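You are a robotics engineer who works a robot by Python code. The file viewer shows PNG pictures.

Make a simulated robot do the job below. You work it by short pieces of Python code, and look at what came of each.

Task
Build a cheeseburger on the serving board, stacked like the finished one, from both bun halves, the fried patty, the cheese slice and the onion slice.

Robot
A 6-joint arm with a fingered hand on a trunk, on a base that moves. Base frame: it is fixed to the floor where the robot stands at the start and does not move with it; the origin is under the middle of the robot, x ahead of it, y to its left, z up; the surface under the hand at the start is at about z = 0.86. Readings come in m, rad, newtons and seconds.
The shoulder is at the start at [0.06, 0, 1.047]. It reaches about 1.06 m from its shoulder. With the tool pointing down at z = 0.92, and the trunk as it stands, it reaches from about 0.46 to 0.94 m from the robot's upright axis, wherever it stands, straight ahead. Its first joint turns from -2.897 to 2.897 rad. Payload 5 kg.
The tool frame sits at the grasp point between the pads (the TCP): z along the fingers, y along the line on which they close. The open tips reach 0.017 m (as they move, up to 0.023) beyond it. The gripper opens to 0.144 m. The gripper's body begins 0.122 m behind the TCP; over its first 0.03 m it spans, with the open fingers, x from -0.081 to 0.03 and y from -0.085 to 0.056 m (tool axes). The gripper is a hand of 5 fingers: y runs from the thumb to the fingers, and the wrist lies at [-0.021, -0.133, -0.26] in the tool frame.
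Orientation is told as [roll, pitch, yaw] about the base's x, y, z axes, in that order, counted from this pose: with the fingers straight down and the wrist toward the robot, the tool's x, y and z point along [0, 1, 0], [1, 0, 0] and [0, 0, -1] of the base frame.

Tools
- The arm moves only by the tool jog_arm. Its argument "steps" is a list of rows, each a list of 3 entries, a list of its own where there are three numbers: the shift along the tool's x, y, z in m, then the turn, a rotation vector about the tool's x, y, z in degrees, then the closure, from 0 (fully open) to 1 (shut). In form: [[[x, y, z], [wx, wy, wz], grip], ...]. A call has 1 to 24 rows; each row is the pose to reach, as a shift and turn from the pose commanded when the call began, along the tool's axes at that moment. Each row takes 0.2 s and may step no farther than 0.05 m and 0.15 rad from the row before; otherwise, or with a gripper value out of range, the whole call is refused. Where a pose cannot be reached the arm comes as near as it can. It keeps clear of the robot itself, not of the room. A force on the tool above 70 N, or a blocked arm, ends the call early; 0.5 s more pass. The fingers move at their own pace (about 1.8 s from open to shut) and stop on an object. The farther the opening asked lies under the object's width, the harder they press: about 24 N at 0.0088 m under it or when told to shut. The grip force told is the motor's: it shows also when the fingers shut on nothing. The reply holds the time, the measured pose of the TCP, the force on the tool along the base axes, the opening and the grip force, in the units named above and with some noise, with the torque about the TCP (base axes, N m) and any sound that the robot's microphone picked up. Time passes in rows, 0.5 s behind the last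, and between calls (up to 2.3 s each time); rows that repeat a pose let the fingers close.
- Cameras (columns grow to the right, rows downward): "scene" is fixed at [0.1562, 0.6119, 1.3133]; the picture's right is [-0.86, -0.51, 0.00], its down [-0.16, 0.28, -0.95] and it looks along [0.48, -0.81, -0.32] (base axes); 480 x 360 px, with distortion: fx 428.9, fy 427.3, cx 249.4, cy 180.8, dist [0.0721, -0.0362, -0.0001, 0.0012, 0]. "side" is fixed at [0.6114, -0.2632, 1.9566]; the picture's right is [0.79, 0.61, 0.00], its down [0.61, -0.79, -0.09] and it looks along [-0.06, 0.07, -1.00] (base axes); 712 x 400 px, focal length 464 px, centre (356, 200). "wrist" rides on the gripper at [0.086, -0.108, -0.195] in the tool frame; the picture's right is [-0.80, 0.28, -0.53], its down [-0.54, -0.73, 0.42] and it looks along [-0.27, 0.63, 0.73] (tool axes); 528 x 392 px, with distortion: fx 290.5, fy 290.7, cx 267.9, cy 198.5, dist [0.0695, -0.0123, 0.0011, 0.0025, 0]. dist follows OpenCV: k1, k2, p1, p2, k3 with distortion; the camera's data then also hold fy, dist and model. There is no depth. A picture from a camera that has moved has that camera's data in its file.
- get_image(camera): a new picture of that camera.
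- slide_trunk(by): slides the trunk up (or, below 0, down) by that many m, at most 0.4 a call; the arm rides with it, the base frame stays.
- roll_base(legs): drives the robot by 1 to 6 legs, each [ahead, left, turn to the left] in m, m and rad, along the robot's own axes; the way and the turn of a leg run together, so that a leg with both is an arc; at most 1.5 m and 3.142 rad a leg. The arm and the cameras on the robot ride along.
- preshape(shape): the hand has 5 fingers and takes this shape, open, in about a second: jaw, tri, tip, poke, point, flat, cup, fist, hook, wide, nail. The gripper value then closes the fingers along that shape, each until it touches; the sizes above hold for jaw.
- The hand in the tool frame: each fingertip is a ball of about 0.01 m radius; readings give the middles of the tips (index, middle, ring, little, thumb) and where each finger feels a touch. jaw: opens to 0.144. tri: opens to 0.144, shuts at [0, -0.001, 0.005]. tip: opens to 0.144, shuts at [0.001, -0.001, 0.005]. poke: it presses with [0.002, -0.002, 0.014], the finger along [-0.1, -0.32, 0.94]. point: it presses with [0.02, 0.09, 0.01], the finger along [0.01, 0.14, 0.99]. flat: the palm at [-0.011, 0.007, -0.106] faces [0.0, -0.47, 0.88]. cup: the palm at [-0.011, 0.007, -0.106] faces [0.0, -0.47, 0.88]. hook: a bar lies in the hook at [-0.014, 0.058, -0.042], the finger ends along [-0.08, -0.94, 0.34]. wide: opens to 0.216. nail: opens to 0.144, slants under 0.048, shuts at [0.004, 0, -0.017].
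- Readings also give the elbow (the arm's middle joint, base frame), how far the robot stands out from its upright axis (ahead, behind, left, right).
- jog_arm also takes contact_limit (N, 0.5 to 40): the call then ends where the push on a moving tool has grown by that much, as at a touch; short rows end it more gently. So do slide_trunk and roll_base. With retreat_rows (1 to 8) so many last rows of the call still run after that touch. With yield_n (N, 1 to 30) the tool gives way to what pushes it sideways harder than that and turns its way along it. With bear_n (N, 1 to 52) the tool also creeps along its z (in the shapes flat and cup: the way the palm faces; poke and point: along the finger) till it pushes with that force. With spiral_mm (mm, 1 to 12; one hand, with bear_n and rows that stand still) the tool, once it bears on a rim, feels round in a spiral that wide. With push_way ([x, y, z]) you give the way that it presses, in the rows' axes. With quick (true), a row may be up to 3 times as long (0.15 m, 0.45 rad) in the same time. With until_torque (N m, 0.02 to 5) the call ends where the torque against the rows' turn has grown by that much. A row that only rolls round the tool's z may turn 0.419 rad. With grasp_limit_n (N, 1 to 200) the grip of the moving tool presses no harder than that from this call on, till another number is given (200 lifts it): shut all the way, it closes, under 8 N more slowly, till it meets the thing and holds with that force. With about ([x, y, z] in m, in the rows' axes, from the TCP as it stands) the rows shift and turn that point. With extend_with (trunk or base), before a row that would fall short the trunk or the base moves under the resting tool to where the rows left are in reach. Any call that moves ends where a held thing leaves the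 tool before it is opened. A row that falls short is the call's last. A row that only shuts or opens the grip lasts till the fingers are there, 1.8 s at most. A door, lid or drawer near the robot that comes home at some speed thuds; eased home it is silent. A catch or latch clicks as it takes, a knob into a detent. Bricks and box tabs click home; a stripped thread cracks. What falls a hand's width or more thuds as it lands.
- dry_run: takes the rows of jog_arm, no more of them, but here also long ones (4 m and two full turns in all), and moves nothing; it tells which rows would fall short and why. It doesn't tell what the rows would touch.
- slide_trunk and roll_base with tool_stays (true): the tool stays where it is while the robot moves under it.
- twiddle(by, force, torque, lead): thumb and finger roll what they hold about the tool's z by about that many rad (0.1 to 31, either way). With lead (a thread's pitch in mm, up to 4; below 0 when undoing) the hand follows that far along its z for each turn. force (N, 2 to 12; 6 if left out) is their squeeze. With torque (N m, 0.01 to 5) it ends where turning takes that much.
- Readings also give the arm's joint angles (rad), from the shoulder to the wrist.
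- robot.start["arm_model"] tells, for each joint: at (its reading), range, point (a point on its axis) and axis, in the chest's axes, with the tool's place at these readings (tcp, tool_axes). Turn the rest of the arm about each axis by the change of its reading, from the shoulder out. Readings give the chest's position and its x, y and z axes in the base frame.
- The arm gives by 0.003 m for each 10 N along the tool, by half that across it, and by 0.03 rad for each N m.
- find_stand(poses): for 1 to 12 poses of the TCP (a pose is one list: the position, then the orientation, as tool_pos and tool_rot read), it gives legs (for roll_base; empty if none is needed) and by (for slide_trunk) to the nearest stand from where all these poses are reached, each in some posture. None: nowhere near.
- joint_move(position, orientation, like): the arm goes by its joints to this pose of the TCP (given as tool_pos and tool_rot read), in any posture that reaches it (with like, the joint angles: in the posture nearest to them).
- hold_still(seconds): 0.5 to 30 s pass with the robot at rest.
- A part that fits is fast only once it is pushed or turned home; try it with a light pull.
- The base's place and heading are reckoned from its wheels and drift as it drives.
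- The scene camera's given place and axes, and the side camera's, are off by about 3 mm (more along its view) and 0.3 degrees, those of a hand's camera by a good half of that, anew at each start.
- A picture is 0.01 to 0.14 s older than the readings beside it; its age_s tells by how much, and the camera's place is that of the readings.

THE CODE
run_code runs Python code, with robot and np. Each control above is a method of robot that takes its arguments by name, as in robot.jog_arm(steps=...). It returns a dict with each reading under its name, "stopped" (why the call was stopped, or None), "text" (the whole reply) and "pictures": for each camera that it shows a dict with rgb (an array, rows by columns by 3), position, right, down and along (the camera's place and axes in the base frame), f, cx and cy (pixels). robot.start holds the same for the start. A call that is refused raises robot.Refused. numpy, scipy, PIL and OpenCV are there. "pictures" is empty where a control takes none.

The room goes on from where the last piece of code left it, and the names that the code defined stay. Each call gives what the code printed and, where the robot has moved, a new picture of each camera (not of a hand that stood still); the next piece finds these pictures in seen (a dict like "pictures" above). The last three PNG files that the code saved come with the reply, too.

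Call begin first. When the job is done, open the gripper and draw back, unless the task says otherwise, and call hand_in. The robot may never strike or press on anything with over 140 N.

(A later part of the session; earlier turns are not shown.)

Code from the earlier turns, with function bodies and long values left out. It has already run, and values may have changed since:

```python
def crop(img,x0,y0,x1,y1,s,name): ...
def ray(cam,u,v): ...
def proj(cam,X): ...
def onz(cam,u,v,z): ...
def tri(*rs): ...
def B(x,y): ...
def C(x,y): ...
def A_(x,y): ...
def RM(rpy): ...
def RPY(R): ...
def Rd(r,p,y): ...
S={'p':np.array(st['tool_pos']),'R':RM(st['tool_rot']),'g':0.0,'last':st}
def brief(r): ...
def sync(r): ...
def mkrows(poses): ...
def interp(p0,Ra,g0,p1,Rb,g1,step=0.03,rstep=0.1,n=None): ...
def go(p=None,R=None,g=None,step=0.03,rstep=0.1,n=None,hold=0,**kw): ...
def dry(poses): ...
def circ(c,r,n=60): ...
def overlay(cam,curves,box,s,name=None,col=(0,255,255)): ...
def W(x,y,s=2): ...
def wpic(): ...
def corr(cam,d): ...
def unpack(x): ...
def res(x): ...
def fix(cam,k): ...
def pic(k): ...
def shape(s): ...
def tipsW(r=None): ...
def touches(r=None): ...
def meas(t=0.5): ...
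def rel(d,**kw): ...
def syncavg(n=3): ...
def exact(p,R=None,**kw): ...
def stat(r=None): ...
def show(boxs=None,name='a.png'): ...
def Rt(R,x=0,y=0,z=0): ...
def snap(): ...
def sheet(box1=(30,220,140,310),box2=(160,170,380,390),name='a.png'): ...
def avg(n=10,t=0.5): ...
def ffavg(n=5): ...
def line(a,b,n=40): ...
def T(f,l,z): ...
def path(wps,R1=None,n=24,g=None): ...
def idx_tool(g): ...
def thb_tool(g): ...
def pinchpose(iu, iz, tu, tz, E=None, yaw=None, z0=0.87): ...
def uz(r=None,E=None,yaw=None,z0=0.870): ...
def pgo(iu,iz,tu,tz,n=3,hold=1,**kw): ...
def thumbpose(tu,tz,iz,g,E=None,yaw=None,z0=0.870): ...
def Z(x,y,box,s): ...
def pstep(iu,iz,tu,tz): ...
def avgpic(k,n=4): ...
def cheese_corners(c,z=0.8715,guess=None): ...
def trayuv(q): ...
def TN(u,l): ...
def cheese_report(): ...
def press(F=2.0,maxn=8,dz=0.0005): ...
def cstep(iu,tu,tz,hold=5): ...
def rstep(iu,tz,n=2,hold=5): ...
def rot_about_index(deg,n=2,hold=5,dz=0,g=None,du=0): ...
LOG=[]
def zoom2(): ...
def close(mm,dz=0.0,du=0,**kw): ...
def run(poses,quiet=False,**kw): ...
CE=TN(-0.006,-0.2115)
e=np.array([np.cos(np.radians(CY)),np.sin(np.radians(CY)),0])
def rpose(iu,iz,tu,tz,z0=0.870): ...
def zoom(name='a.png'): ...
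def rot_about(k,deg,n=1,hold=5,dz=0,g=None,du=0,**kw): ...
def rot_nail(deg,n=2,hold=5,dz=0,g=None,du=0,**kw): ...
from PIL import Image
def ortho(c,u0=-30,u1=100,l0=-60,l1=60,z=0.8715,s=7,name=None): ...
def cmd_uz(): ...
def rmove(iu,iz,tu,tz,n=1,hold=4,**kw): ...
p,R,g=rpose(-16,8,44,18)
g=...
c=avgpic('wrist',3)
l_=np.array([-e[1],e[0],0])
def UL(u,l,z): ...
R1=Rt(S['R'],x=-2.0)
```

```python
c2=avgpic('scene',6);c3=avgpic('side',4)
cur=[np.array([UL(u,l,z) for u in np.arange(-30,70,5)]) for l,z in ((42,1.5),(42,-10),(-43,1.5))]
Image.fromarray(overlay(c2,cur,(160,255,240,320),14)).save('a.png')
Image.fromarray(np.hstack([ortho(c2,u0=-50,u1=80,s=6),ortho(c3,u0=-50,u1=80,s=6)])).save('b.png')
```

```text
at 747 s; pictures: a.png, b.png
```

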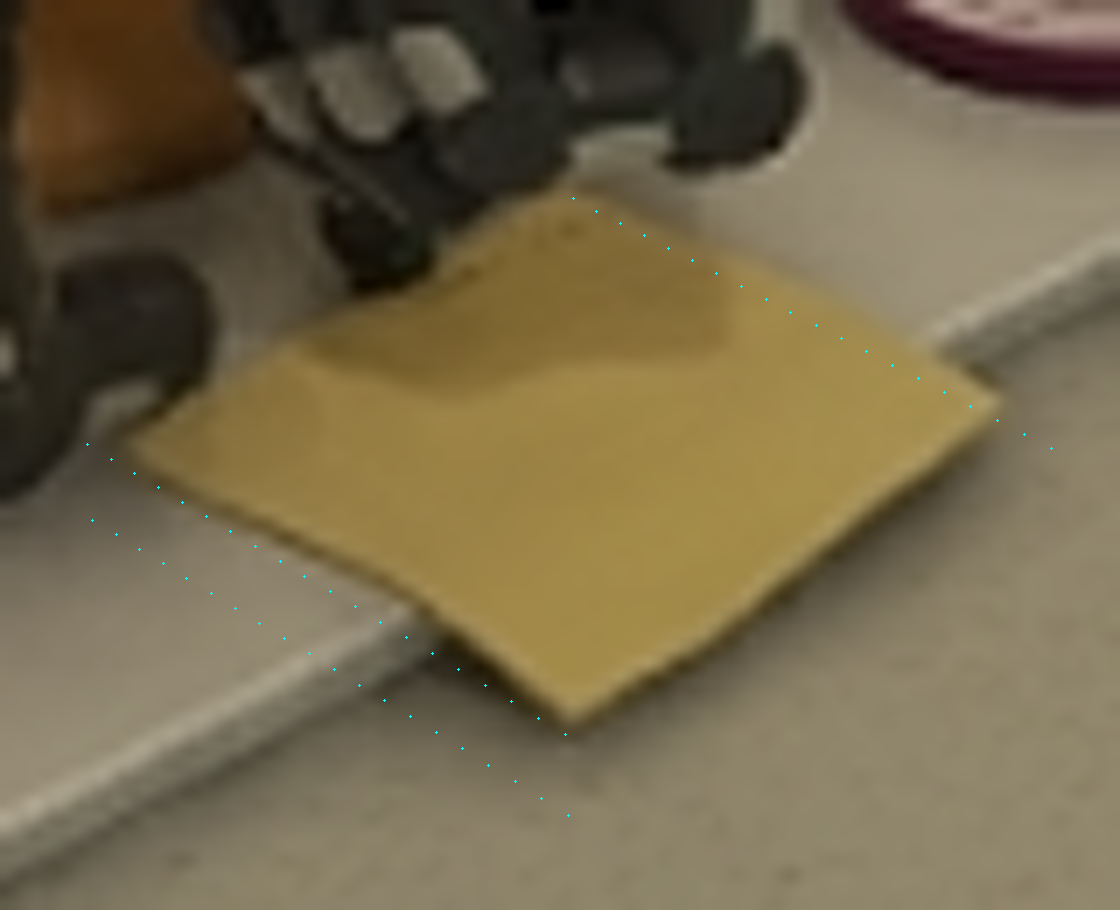

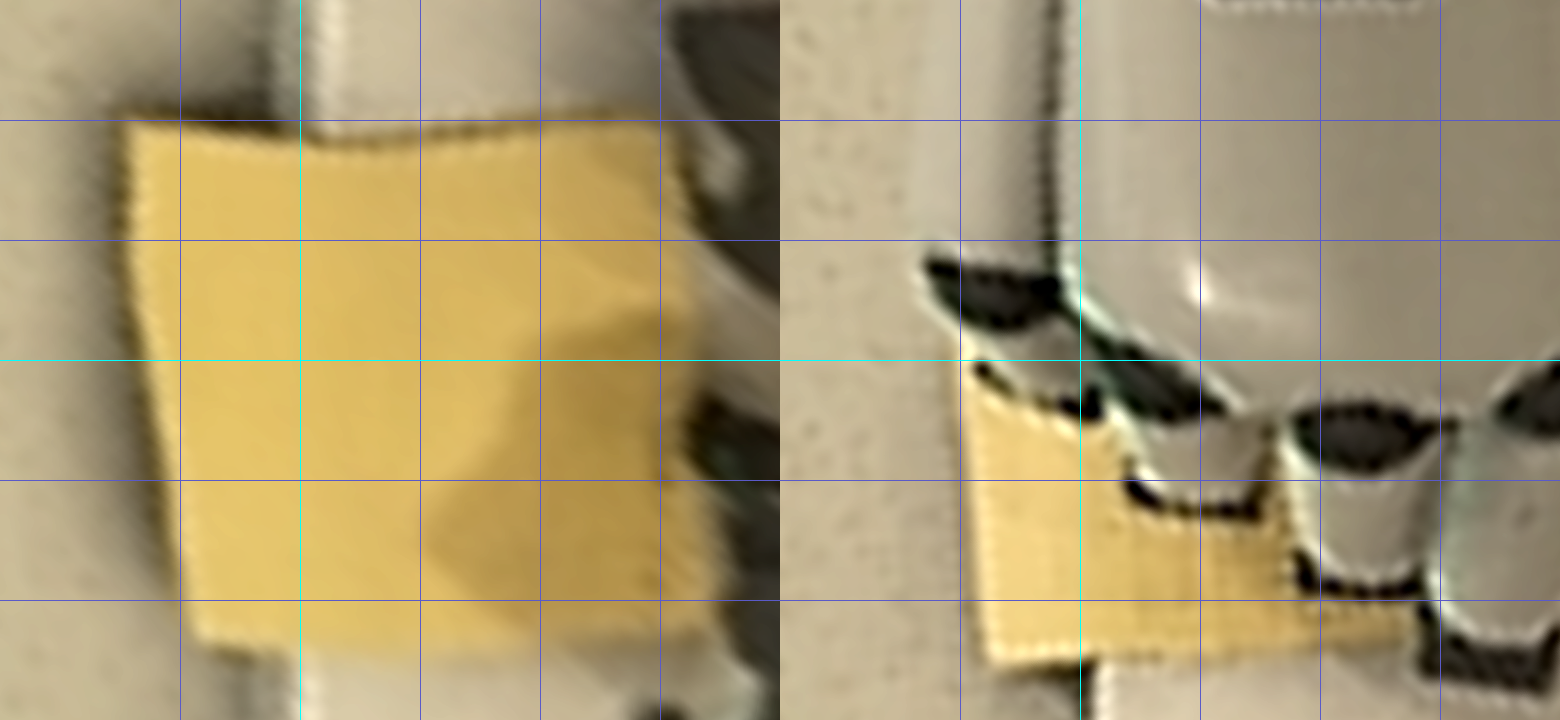

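```python
R1=Rt(Rd(0,0,-108.5),x=-2.0)
r=go(UL(57,8.5,-6.6),R1,n=6,hold=4,quiet=True);print(uz(),touches())
go(UL(62,8.5,-3),n=2,quiet=True);go(UL(66,8.5,50),n=4,quiet=True)
go(UL(40,0,90),Rd(0,0,-60),quiet=True);go(UL(0,0,90),Rd(0,0,-13.6),hold=2)
shape('tip');go(g=0.45,n=1,hold=3);stat()
c=avgpic('wrist',3);c2=avgpic('scene',4)
Image.fromarray(np.hstack([ortho(c2,u0=-50,u1=80,s=6),ortho(c,u0=-50,u1=80,s=6)])).save('b.png')
Image.fromarray(overlay(c2,[],(160,255,240,320),12)).save('a.png')
```

```text
[[58.7, -11.9, 9.5], [63.3, 29.9, 10.4]] ['mean force: [1.2, -0.75, 3.92]', 'touch: [[0.0092, 0.0157, -0.0048], -, -, -, [0.0035, -0.021, -0.0067]]']
t 755.8 pos [0.5706, 0.0664, 0.9607] rpy [  0.   -0.1 -13.3] F [0.1, 0.8, 0.3] w 0.0223 ff 0.1 stop None
t 758.9 pos [0.5707, 0.0663, 0.9607] rpy [  0.    0.  -13.5] F [-0.1, 0.1, -0.1] w 0.0803 ff 0.1 stop None
w 0.0803 ff 0.1 ['mean force: [-0.01, 0.04, 0.16]'] [[0.4, 49.4, 5.8], [-12.2, -5.3, -67.0], [0.2, -51.4, 5.2]]
at 759 s; pictures: scene, wrist, side, b.png, a.png
```

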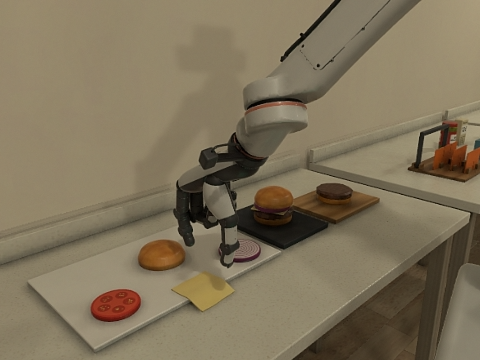

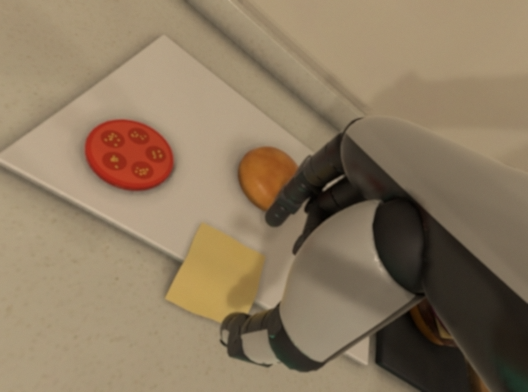

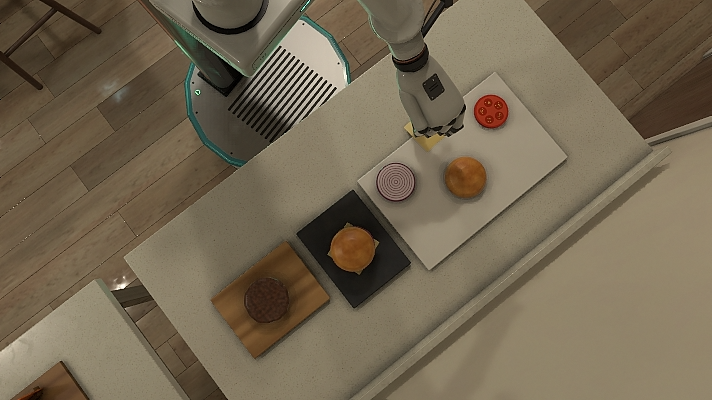

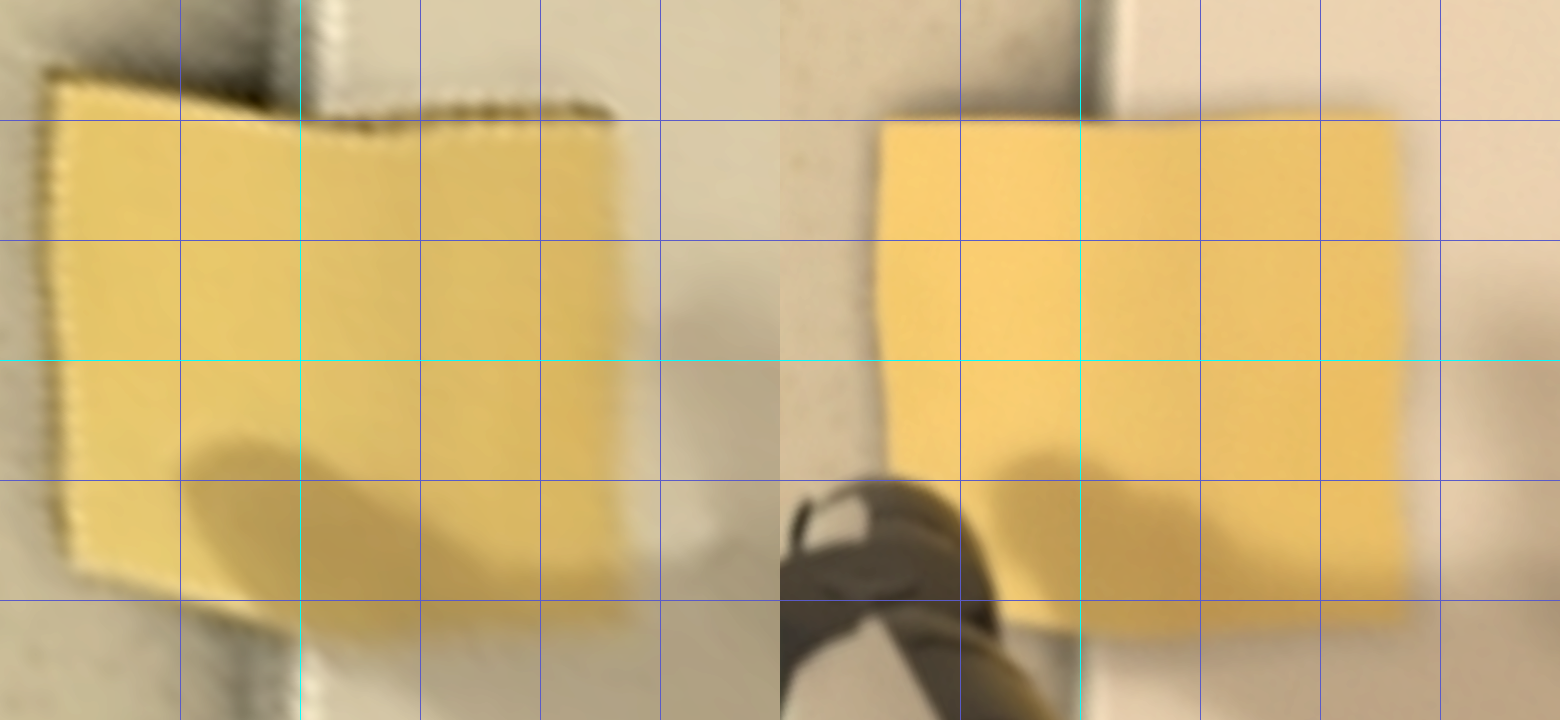

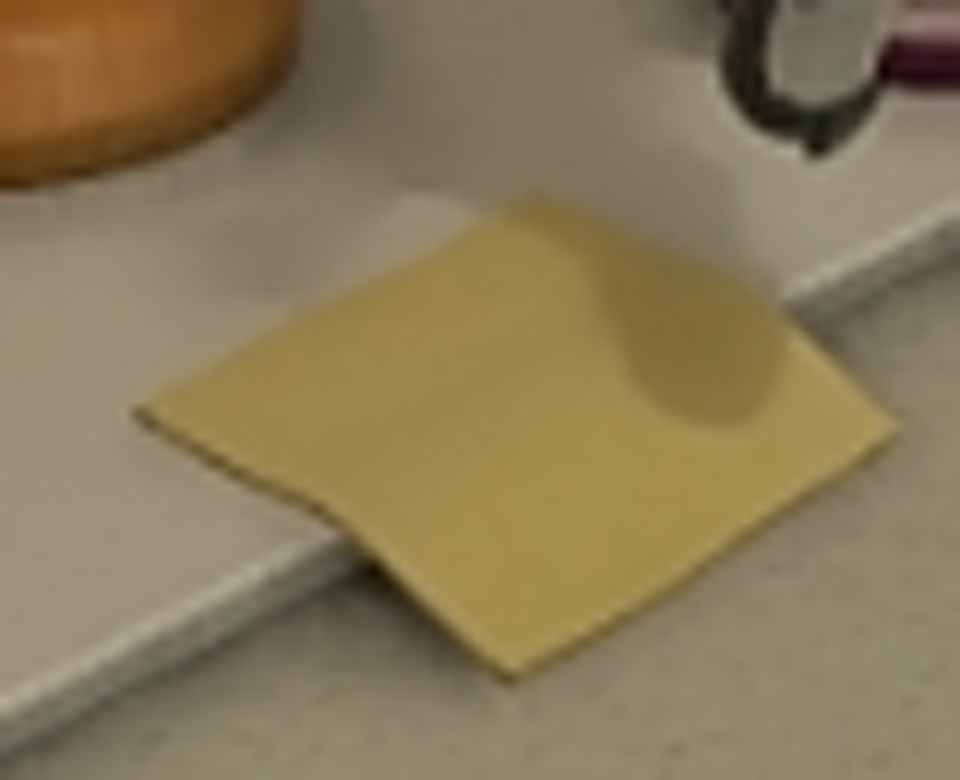

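```python
def pmove(iu,iz,tu,tz,n=1,hold=4,keepg=False,**kw):
    p,R,g=pinchpose(iu,iz,tu,tz)
    if abs(g-S['g'])<0.006 or keepg: g=S['g']
    ps=interp(S['p'],S['R'],S['g'],p,R,g,0.03,0.1,n)
    ps=[(a,b,g) for a,b,_ in ps]
    r=run(ps+[ps[-1]]*hold,quiet=True,**kw)
    print('cmd',(iu,iz,tu,tz),'g',round(g,3),'meas',uz(),'w',r['gripper_width'],'ff',r['finger_force'],'Ty',r['torque'][1],touches());return r
p,R,g=pinchpose(70,50,-12,25);go(p,R,g,hold=2,quiet=True);syncavg();go(p,R,n=2,hold=2,quiet=True);print(uz())
LOG.clear()
for tz in (13,9,6,4.5):
    r=pmove(70,25+tz,-12,tz,n=2);snap()
    if r['mean force'][2]>2.5: break
sheet(box1=(160,245,250,320),box2=(170,170,350,370))
```

```text
[[70.5, -2.4, 49.7], [-11.2, -1.0, 23.6]]
cmd (70, 38, -12, 13) g 0.556 meas [[70.9, -2.2, 37.8], [-10.8, -0.8, 11.7]] w 0.0629 ff 0.1 Ty 0.0 ['mean force: [-0.06, 0.09, 0.07]']
cmd (70, 34, -12, 9) g 0.556 meas [[69.6, -2.4, 32.7], [-12.1, -1.0, 6.6]] w 0.0628 ff 0.0 Ty 0.03 ['mean force: [0.13, 0.06, 0.12]']
cmd (70, 31, -12, 6) g 0.556 meas [[68.8, -2.4, 31.2], [-13.0, -2.2, 6.2]] w 0.0638 ff 0.1 Ty 0.02 ['mean force: [0.14, 0.23, 0.23]']
cmd (70, 29.5, -12, 4.5) g 0.556 meas [[68.6, -2.8, 28.8], [-11.8, -1.6, 4.0]] w 0.0637 ff 0.1 Ty 0.02 ['mean force: [-0.25, 0.2, 0.95]']
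at 768 s; pictures: scene, wrist, side, a.png
```

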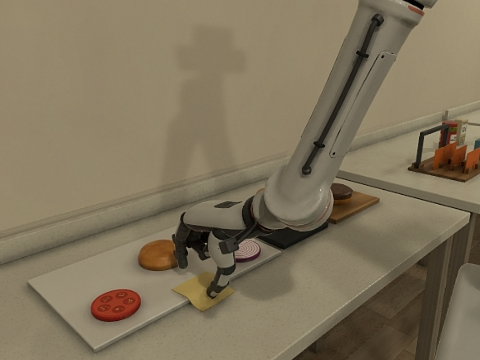

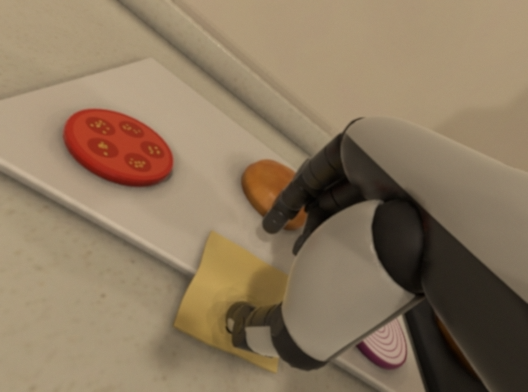

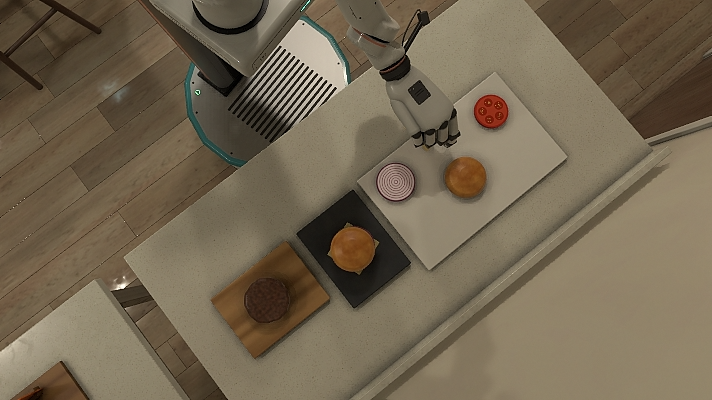

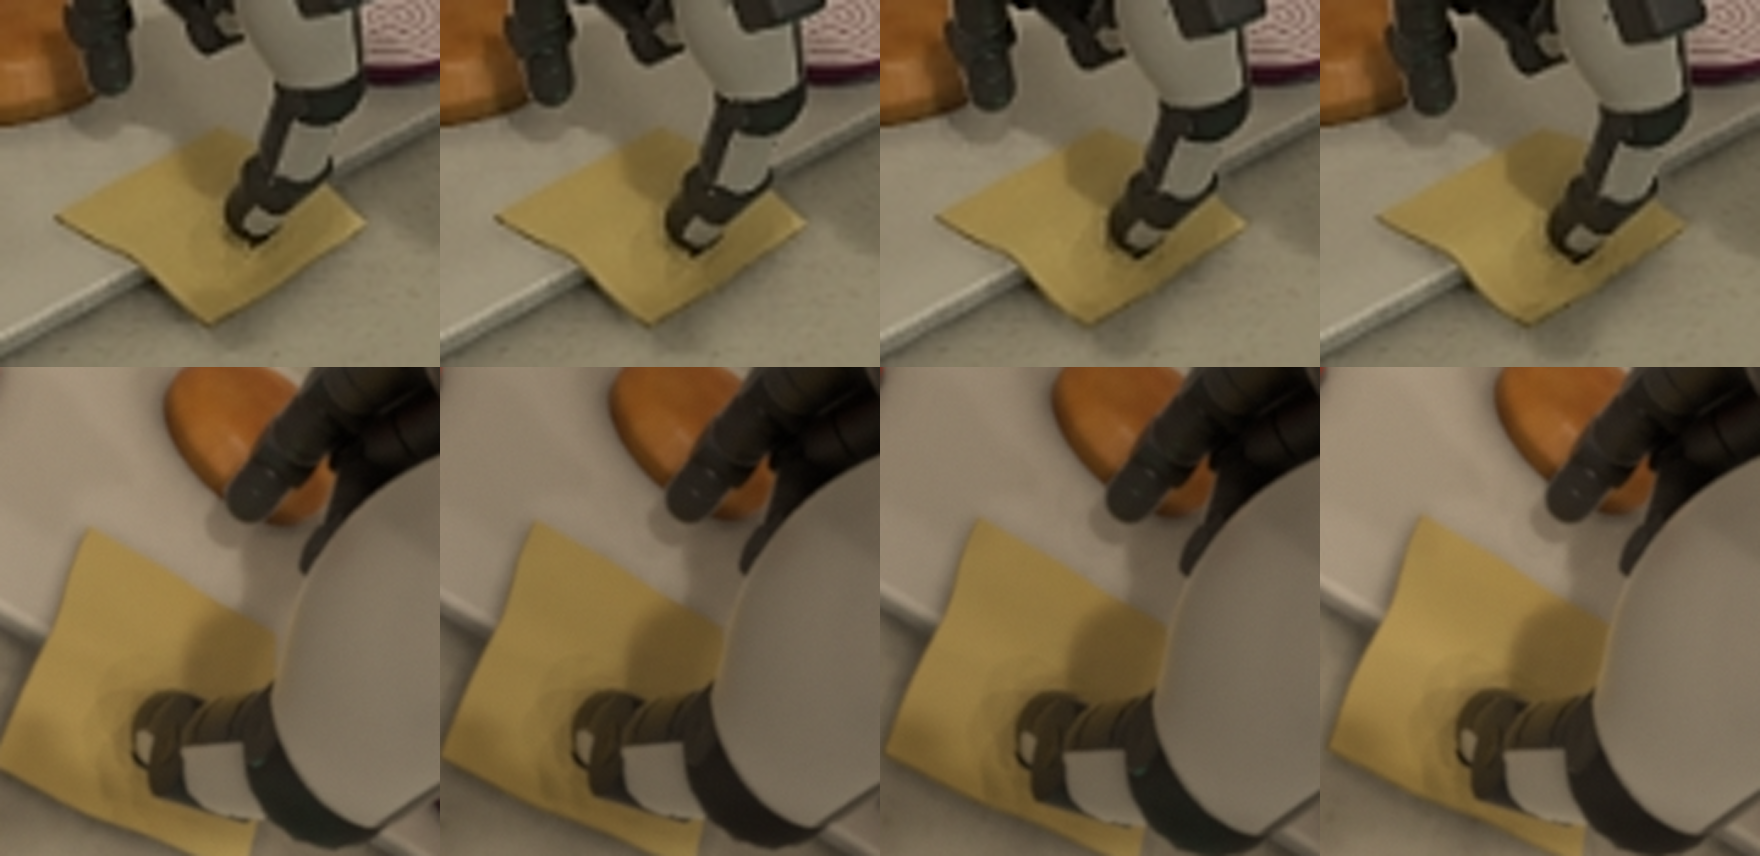

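```python
LOG.clear()
for tu in (-10,-8,-6.5,-5):
    r=pmove(82+tu,29.5,tu,4.5,n=2);snap()
    if abs(r['mean force'][0])>2.5: break
sheet(box1=(160,245,250,320),box2=(170,170,350,370))
```

```text
cmd (72, 29.5, -10, 4.5) g 0.556 meas [[72.9, -2.2, 29.2], [-7.5, -1.1, 4.5]] w 0.064 ff 0.2 Ty 0.05 ['mean force: [-1.33, 0.0, 2.13]']
cmd (74, 29.5, -8, 4.5) g 0.556 meas [[74.3, -1.8, 29.6], [-7.4, -1.6, 4.9]] w 0.064 ff 0.2 Ty 0.09 ['mean force: [-1.05, 0.61, 1.99]']
cmd (75.5, 29.5, -6.5, 4.5) g 0.556 meas [[74.6, -3.6, 30.0], [-7.4, -1.9, 4.7]] w 0.0636 ff 0.2 Ty 0.19 ['mean force: [-2.51, -0.56, 2.62]']
at 773 s; pictures: scene, wrist, side, a.png
```

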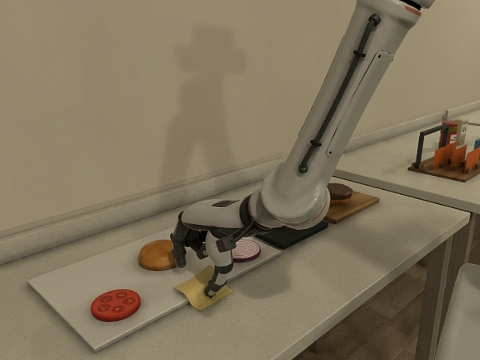

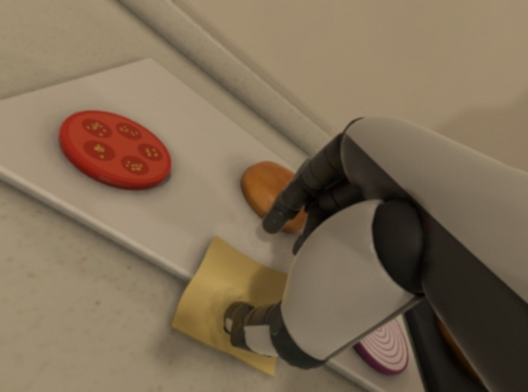

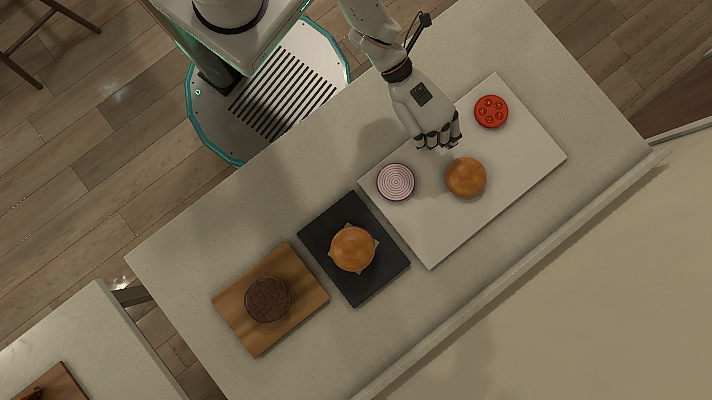

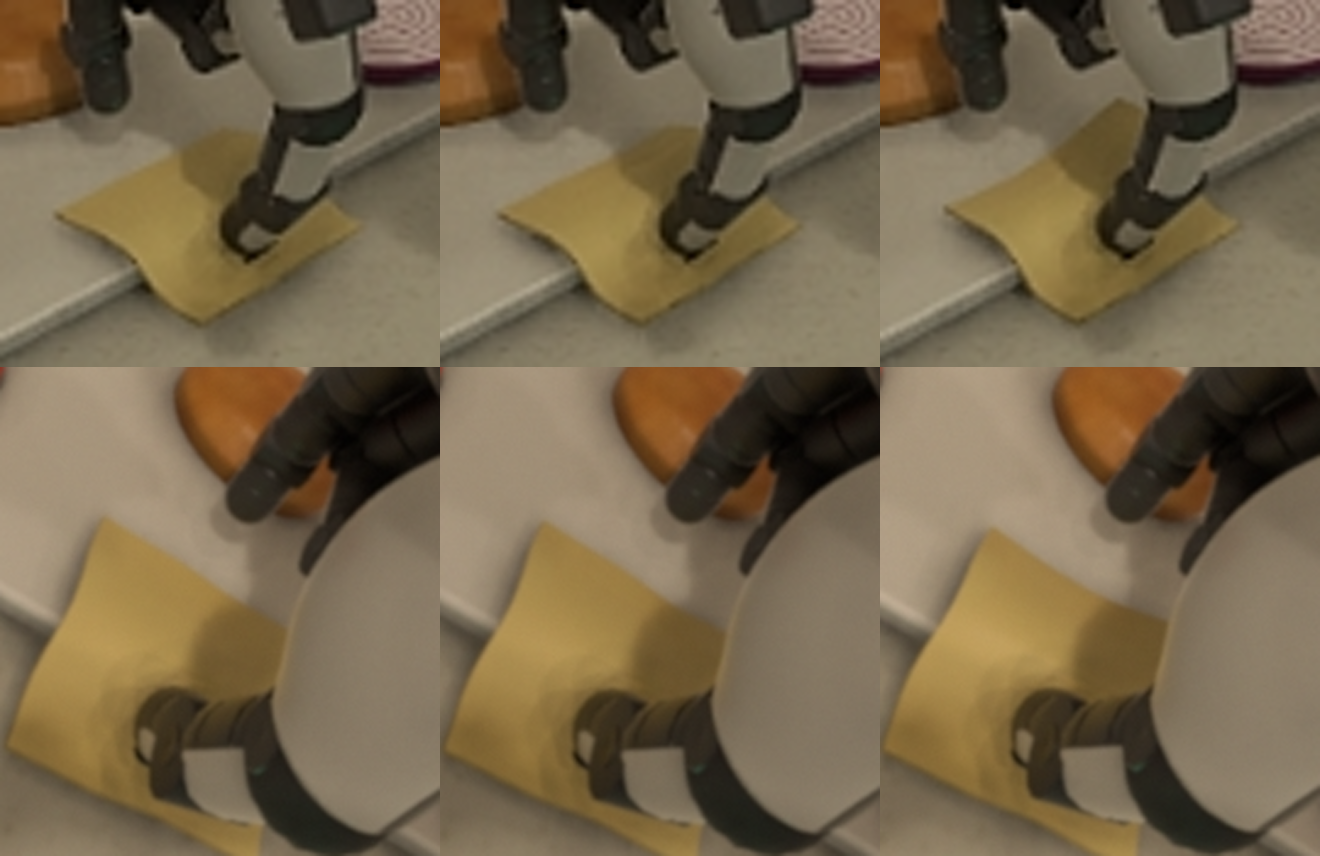

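```python
tu=-5.3;r=pmove(82+tu,29.5,tu,4.5,n=2)
c=avgpic('wrist',3);c2=avgpic('scene',4)
cur=[np.array([UL(u,-1,z) for u in np.arange(20,60,5)]) for z in (0,10,20)]
Image.fromarray(np.hstack([overlay(c2,cur,(160,245,250,320),10),overlay(c,cur,(170,200,320,350),5)])).save('a.png')
```

```text
cmd (76.7, 29.5, -5.3, 4.5) g 0.556 meas [[74.0, -4.3, 31.3], [-7.7, -1.7, 5.5]] w 0.0628 ff 0.1 Ty 0.25 ['mean force: [-3.75, 0.04, 4.22]']
at 774 s; pictures: scene, wrist, side, a.png
```

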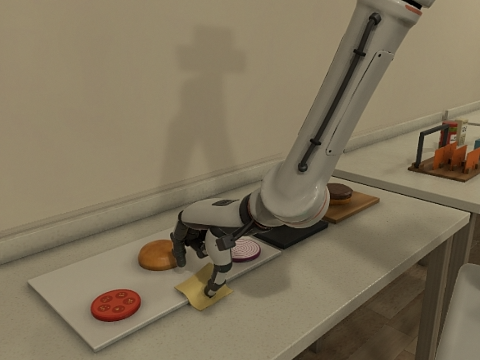

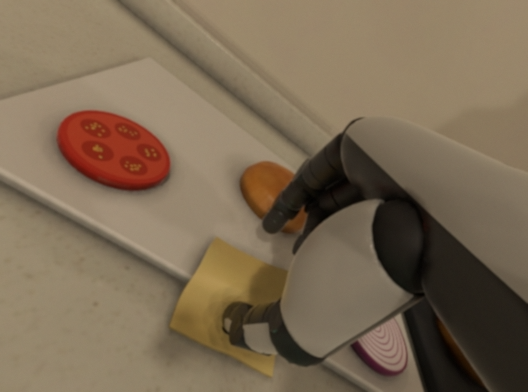

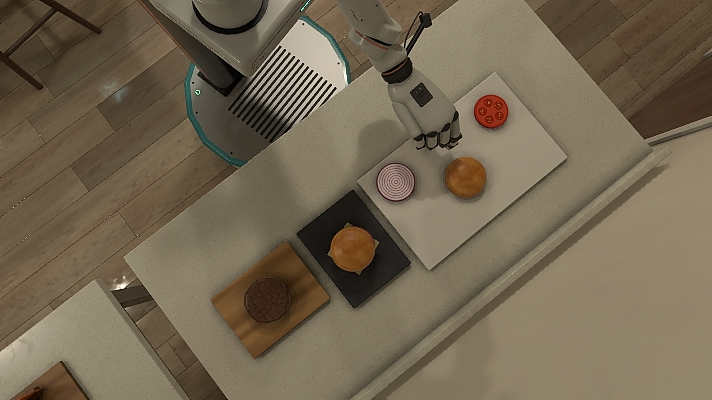

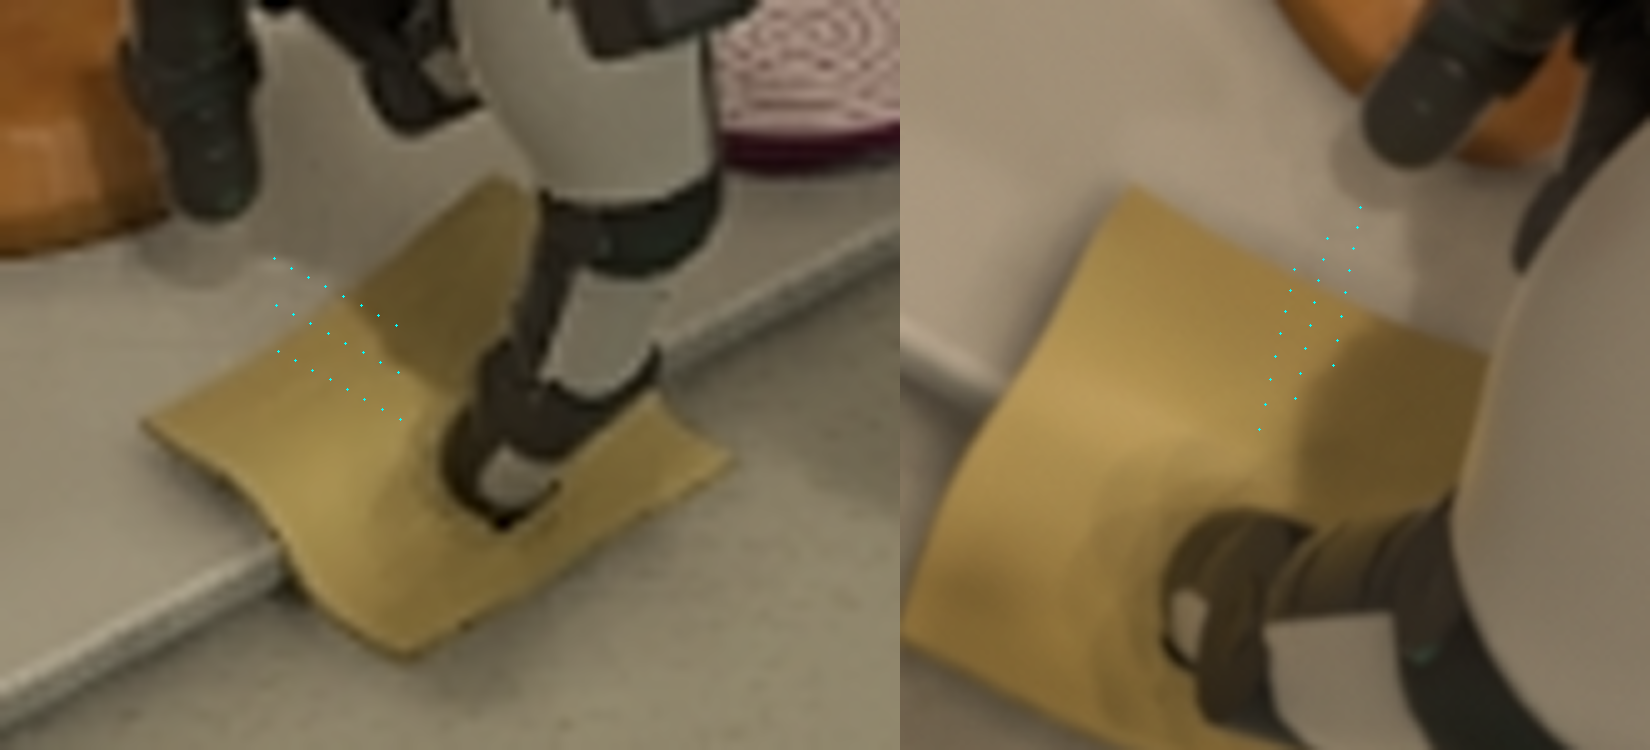

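```python
def tpose(dist,iz,yaw,tu,tl,tz):
    # thumb at (tu,tl,tz); index at horizontal distance dist along yaw
    E=UL(tu,tl,0)[:2]
    return pinchpose(dist,iz,0,tz,E=E,yaw=yaw)
def tmove(dist,iz,yaw,tu,tl,tz,n=2,hold=4,keepg=False,**kw):
    p,R,g=tpose(dist,iz,yaw,tu,tl,tz)
    if abs(g-S['g'])<0.006 or keepg: g=S['g']
    ps=interp(S['p'],S['R'],S['g'],p,R,g,0.03,0.1,n)
    ps=[(a,b,g) for a,b,_ in ps]
    r=run(ps+[ps[-1]]*hold,quiet=True,**kw)
    print('cmd',(dist,iz,yaw,tu,tl,tz),'g',round(g,3),'meas',uz(),'w',r['gripper_width'],'ff',r['finger_force'],'T',r['torque'],touches());return r
LOG.clear()
tmove(82,28.5,-11.5,-5.8,0,3.5);snap()
tmove(83,25,-22,-5.8,0,3.5,n=3);snap()
tmove(83.5,22,-32,-5.8,0,3.5,n=3);snap()
tmove(84,19,-42,-5.8,0,3.5,n=3);snap()
sheet(box1=(160,245,250,320),box2=(150,170,350,370))
```

```text
cmd (82, 28.5, -11.5, -5.8, 0, 3.5) g 0.556 meas [[73.7, -3.7, 29.0], [-7.7, -1.3, 5.3]] w 0.0636 ff 0.0 T [0.0, 0.29, 0.03] ['mean force: [-3.75, -0.88, 4.06]']
cmd (83, 25, -22, -5.8, 0, 3.5) g 0.556 meas [[74.6, -16.4, 25.7], [-6.3, 1.1, 4.7]] w 0.0633 ff 0.1 T [0.05, 0.24, 0.08] ['mean force: [-3.78, 0.62, 3.86]']
cmd (83.5, 22, -32, -5.8, 0, 3.5) g 0.556 meas [[70.8, -30.5, 23.5], [-5.6, 0.8, 6.1]] w 0.0634 ff 0.0 T [0.1, 0.19, 0.01] ['mean force: [-3.18, 1.88, 3.88]']
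cmd (84, 19, -42, -5.8, 0, 3.5) g 0.556 meas [[65.0, -42.6, 20.4], [-7.1, 1.8, 5.6]] w 0.0632 ff 0.0 T [0.1, 0.12, 0.03] ['mean force: [-2.29, 1.56, 4.49]']
at 781 s; pictures: scene, wrist, side, a.png
```

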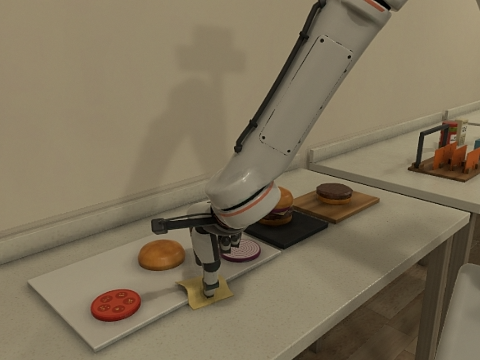

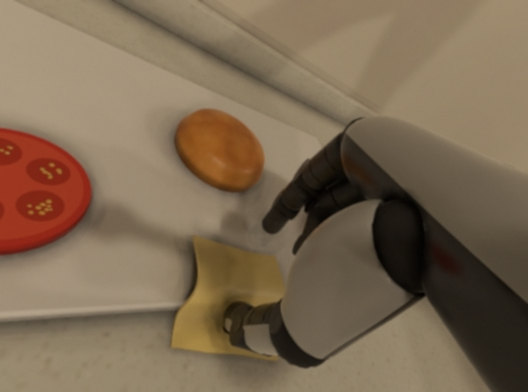

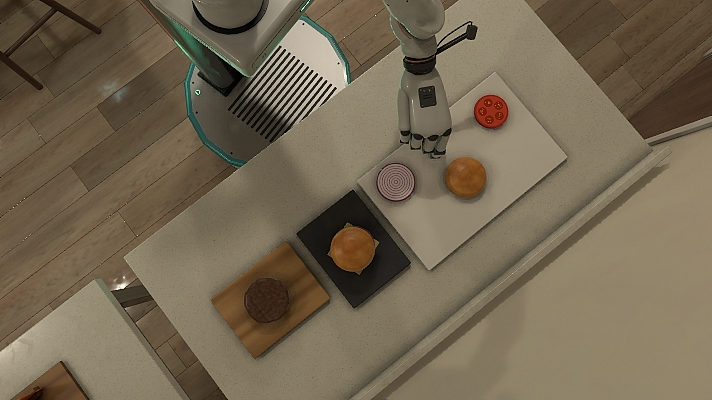

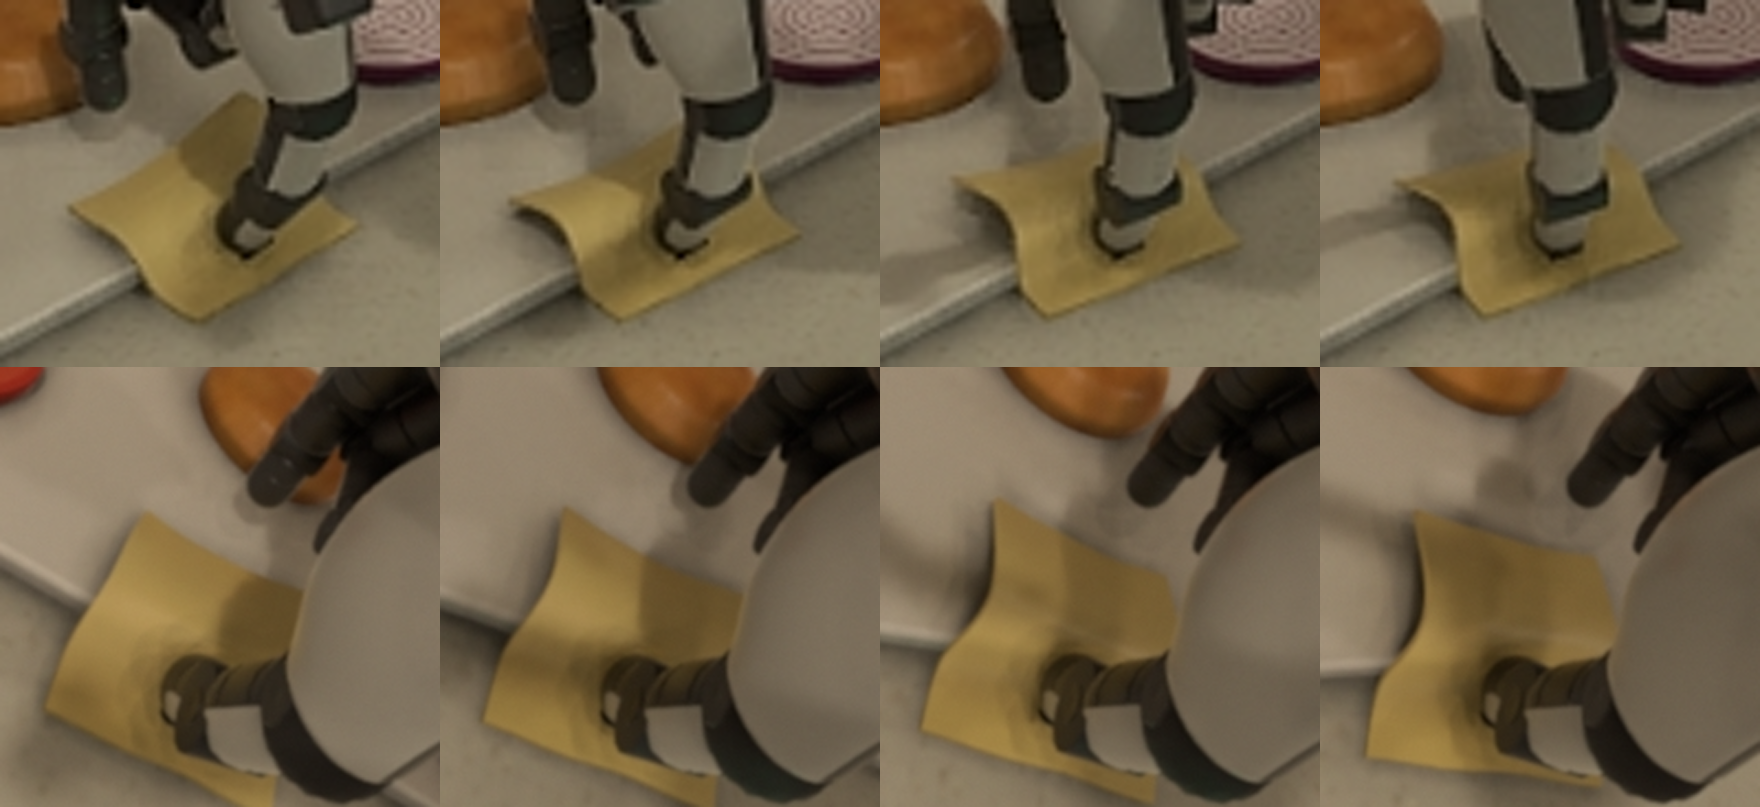

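```python
c=avgpic('wrist',3);c2=avgpic('scene',4)
Image.fromarray(np.hstack([overlay(c2,[],(160,245,250,320),10),overlay(c,[],(160,215,310,365),5)])).save('a.png')
```

```text
at 781 s; pictures: a.png
```

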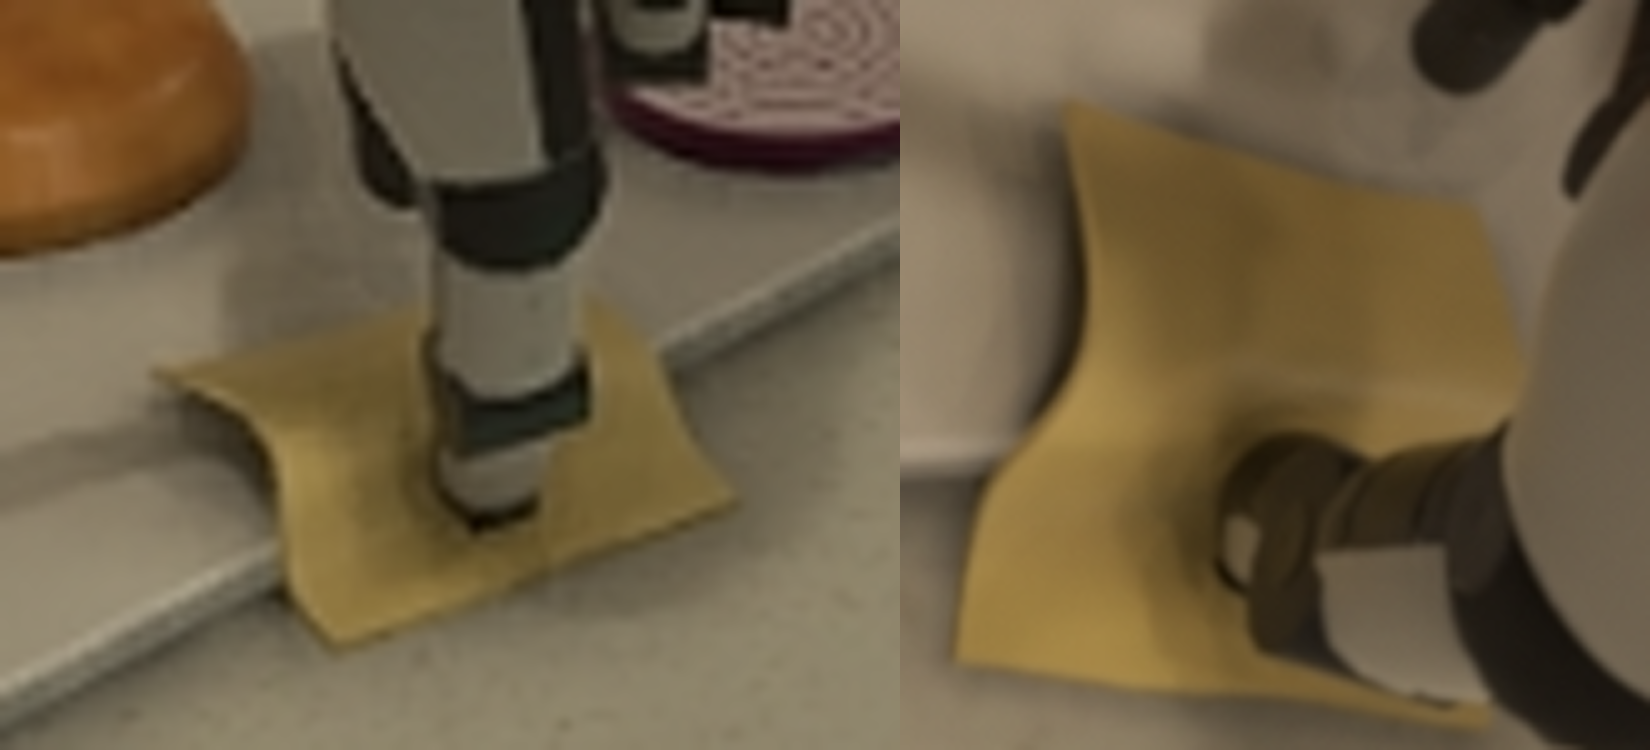

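```python
def toUL(X): d=np.array(X)-[*CE,0.87];return np.round(1000*np.array([d@e,d@l_,d[2]]),1)
def tri2(a,b,box1=(160,245),s1=10,box2=(160,215),s2=5,off=900):
    ra=ray(c2,box1[0]+(a[0]+.5)/s1-.5,box1[1]+(a[1]+.5)/s1-.5);rb=ray(c,box2[0]+(b[0]-off+.5)/s2-.5,box2[1]+(b[1]+.5)/s2-.5)
    X,err=tri(ra,rb);return toUL(X),np.round(np.array(err)*1000,1)
for a,b in (((152,372),(1066,98)),((590,285),(1474,205)),((335,652),(957,660)),((738,500),(1490,727))): print(tri2(a,b))
```

```text
(array([54.6, 29.2,  9.4]), array([0.2, 0.2]))
(array([ 57.4, -82.1, -25.1]), array([2.8, 2.8]))
(array([-14.5,  44. , -10.2]), array([0.5, 0.5]))
(array([-36.3, -33.8,  -7.9]), array([0.6, 0.6]))
at 781 s; pictures: none, as the robot has not moved
```

```python
LOG.clear();snap()
tmove(84,19.5,-42,-10,0,3.8,n=2);snap()
tmove(84,19.5,-42,-15,0,3.6,n=3);snap()
tmove(84,19.5,-42,-22,0,3.6,n=3);snap()
sheet(box1=(160,245,250,320),box2=(150,170,350,370))
```

```text
cmd (84, 19.5, -42, -10, 0, 3.8) g 0.556 meas [[63.2, -45.3, 19.6], [-5.9, -0.4, 4.6]] w 0.0624 ff 0.0 T [0.08, 0.04, -0.02] ['mean force: [0.14, 0.75, 2.02]']
cmd (84, 19.5, -42, -15, 0, 3.6) g 0.556 meas [[56.6, -44.5, 20.2], [-13.5, 0.2, 4.8]] w 0.0633 ff 0.1 T [0.11, 0.07, -0.06] ['mean force: [1.61, 0.03, 3.77]']
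cmd (84, 19.5, -42, -22, 0, 3.6) g 0.556 meas [[49.3, -45.0, 20.8], [-21.5, -0.8, 5.4]] w 0.0641 ff 0.1 T [0.06, 0.07, -0.03] ['mean force: [1.32, -0.47, 2.69]']
at 785 s; pictures: scene, wrist, side, a.png
```

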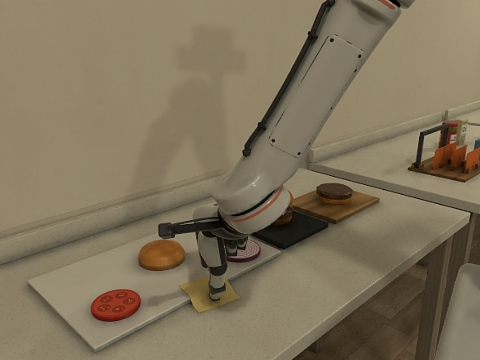

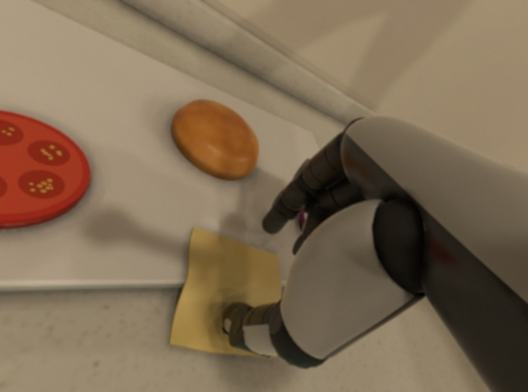

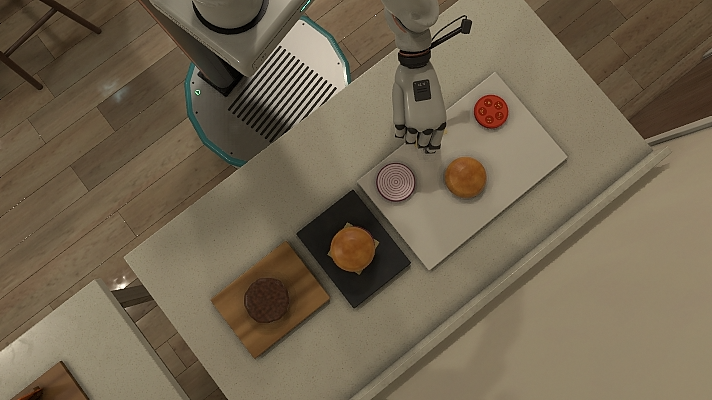

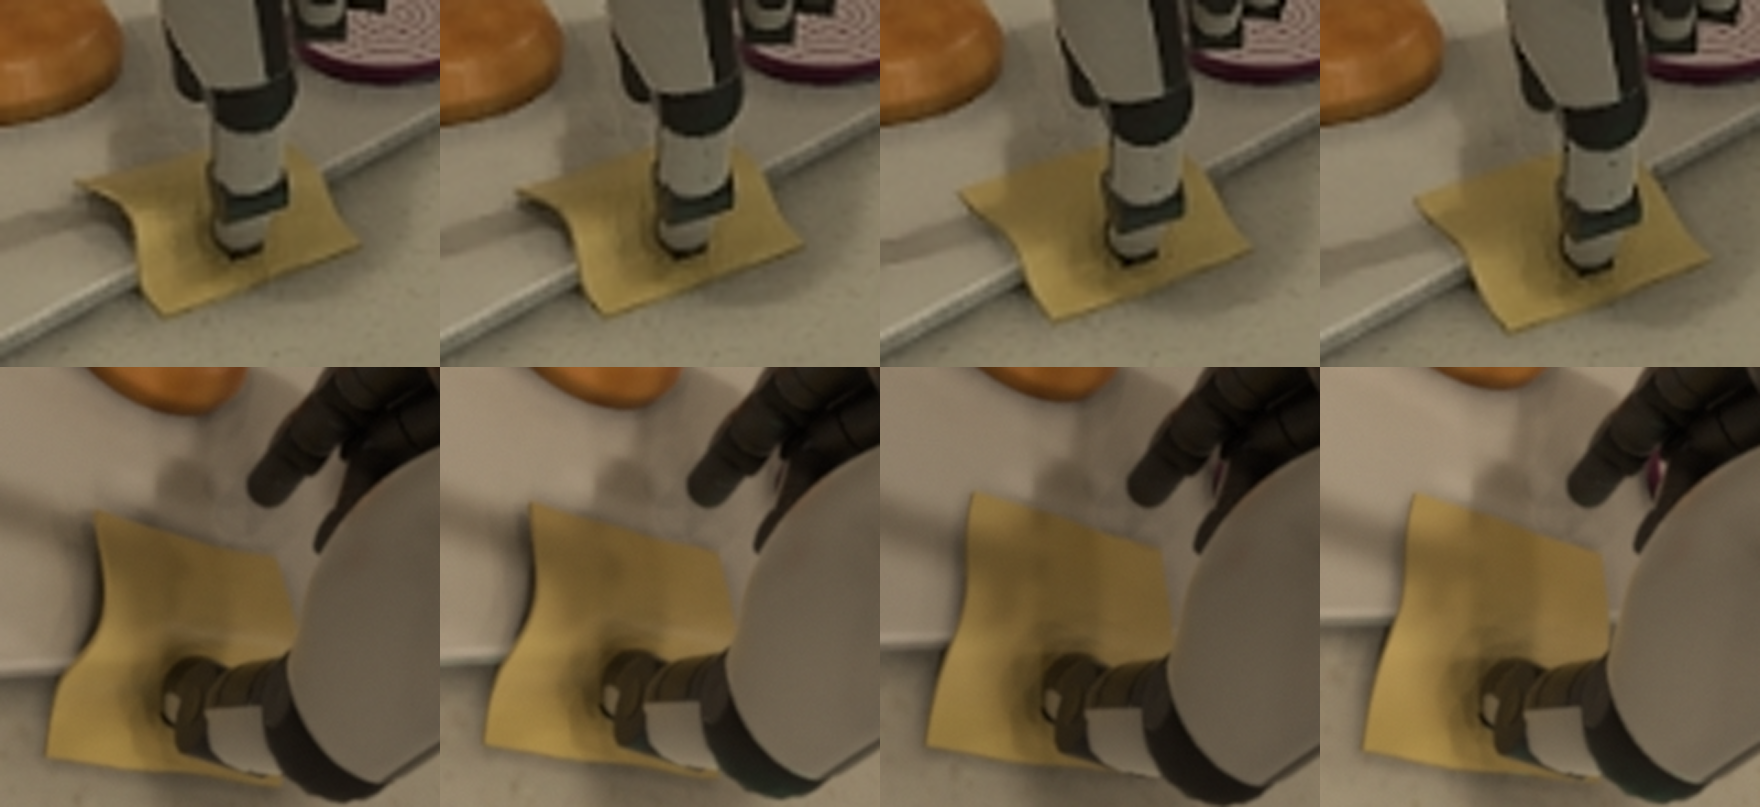

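```python
tmove(84,19.5,-24,-22,0,3.6,n=5)
tmove(80,45,-24,-22,0,22,n=3,keepg=True)
tmove(82,50,-13.6,-12,-20,25,n=3,keepg=True)
c=avgpic('wrist',3);c2=avgpic('scene',4)
Image.fromarray(np.hstack([ortho(c2,u0=-60,u1=70,s=6),ortho(c,u0=-60,u1=70,s=6)])).save('b.png')
```

```text
cmd (84, 19.5, -24, -22, 0, 3.6) g 0.556 meas [[58.7, -19.9, 19.9], [-23.5, 1.3, 4.4]] w 0.0629 ff 0.1 T [0.1, 0.12, -0.05] ['mean force: [-0.01, 1.18, 3.3]']
cmd (80, 45, -24, -22, 0, 22) g 0.556 meas [[56.3, -19.8, 45.1], [-23.2, -0.7, 20.7]] w 0.063 ff 0.1 T [0.0, 0.05, 0.0] ['mean force: [-0.18, 0.23, 0.58]']
cmd (82, 50, -13.6, -12, -20, 25) g 0.556 meas [[69.6, -25.3, 48.9], [-11.7, -21.0, 23.5]] w 0.063 ff 0.1 T [-0.02, -0.02, -0.02] ['mean force: [0.21, -0.02, -0.04]']
at 790 s; pictures: scene, wrist, side, b.png
```

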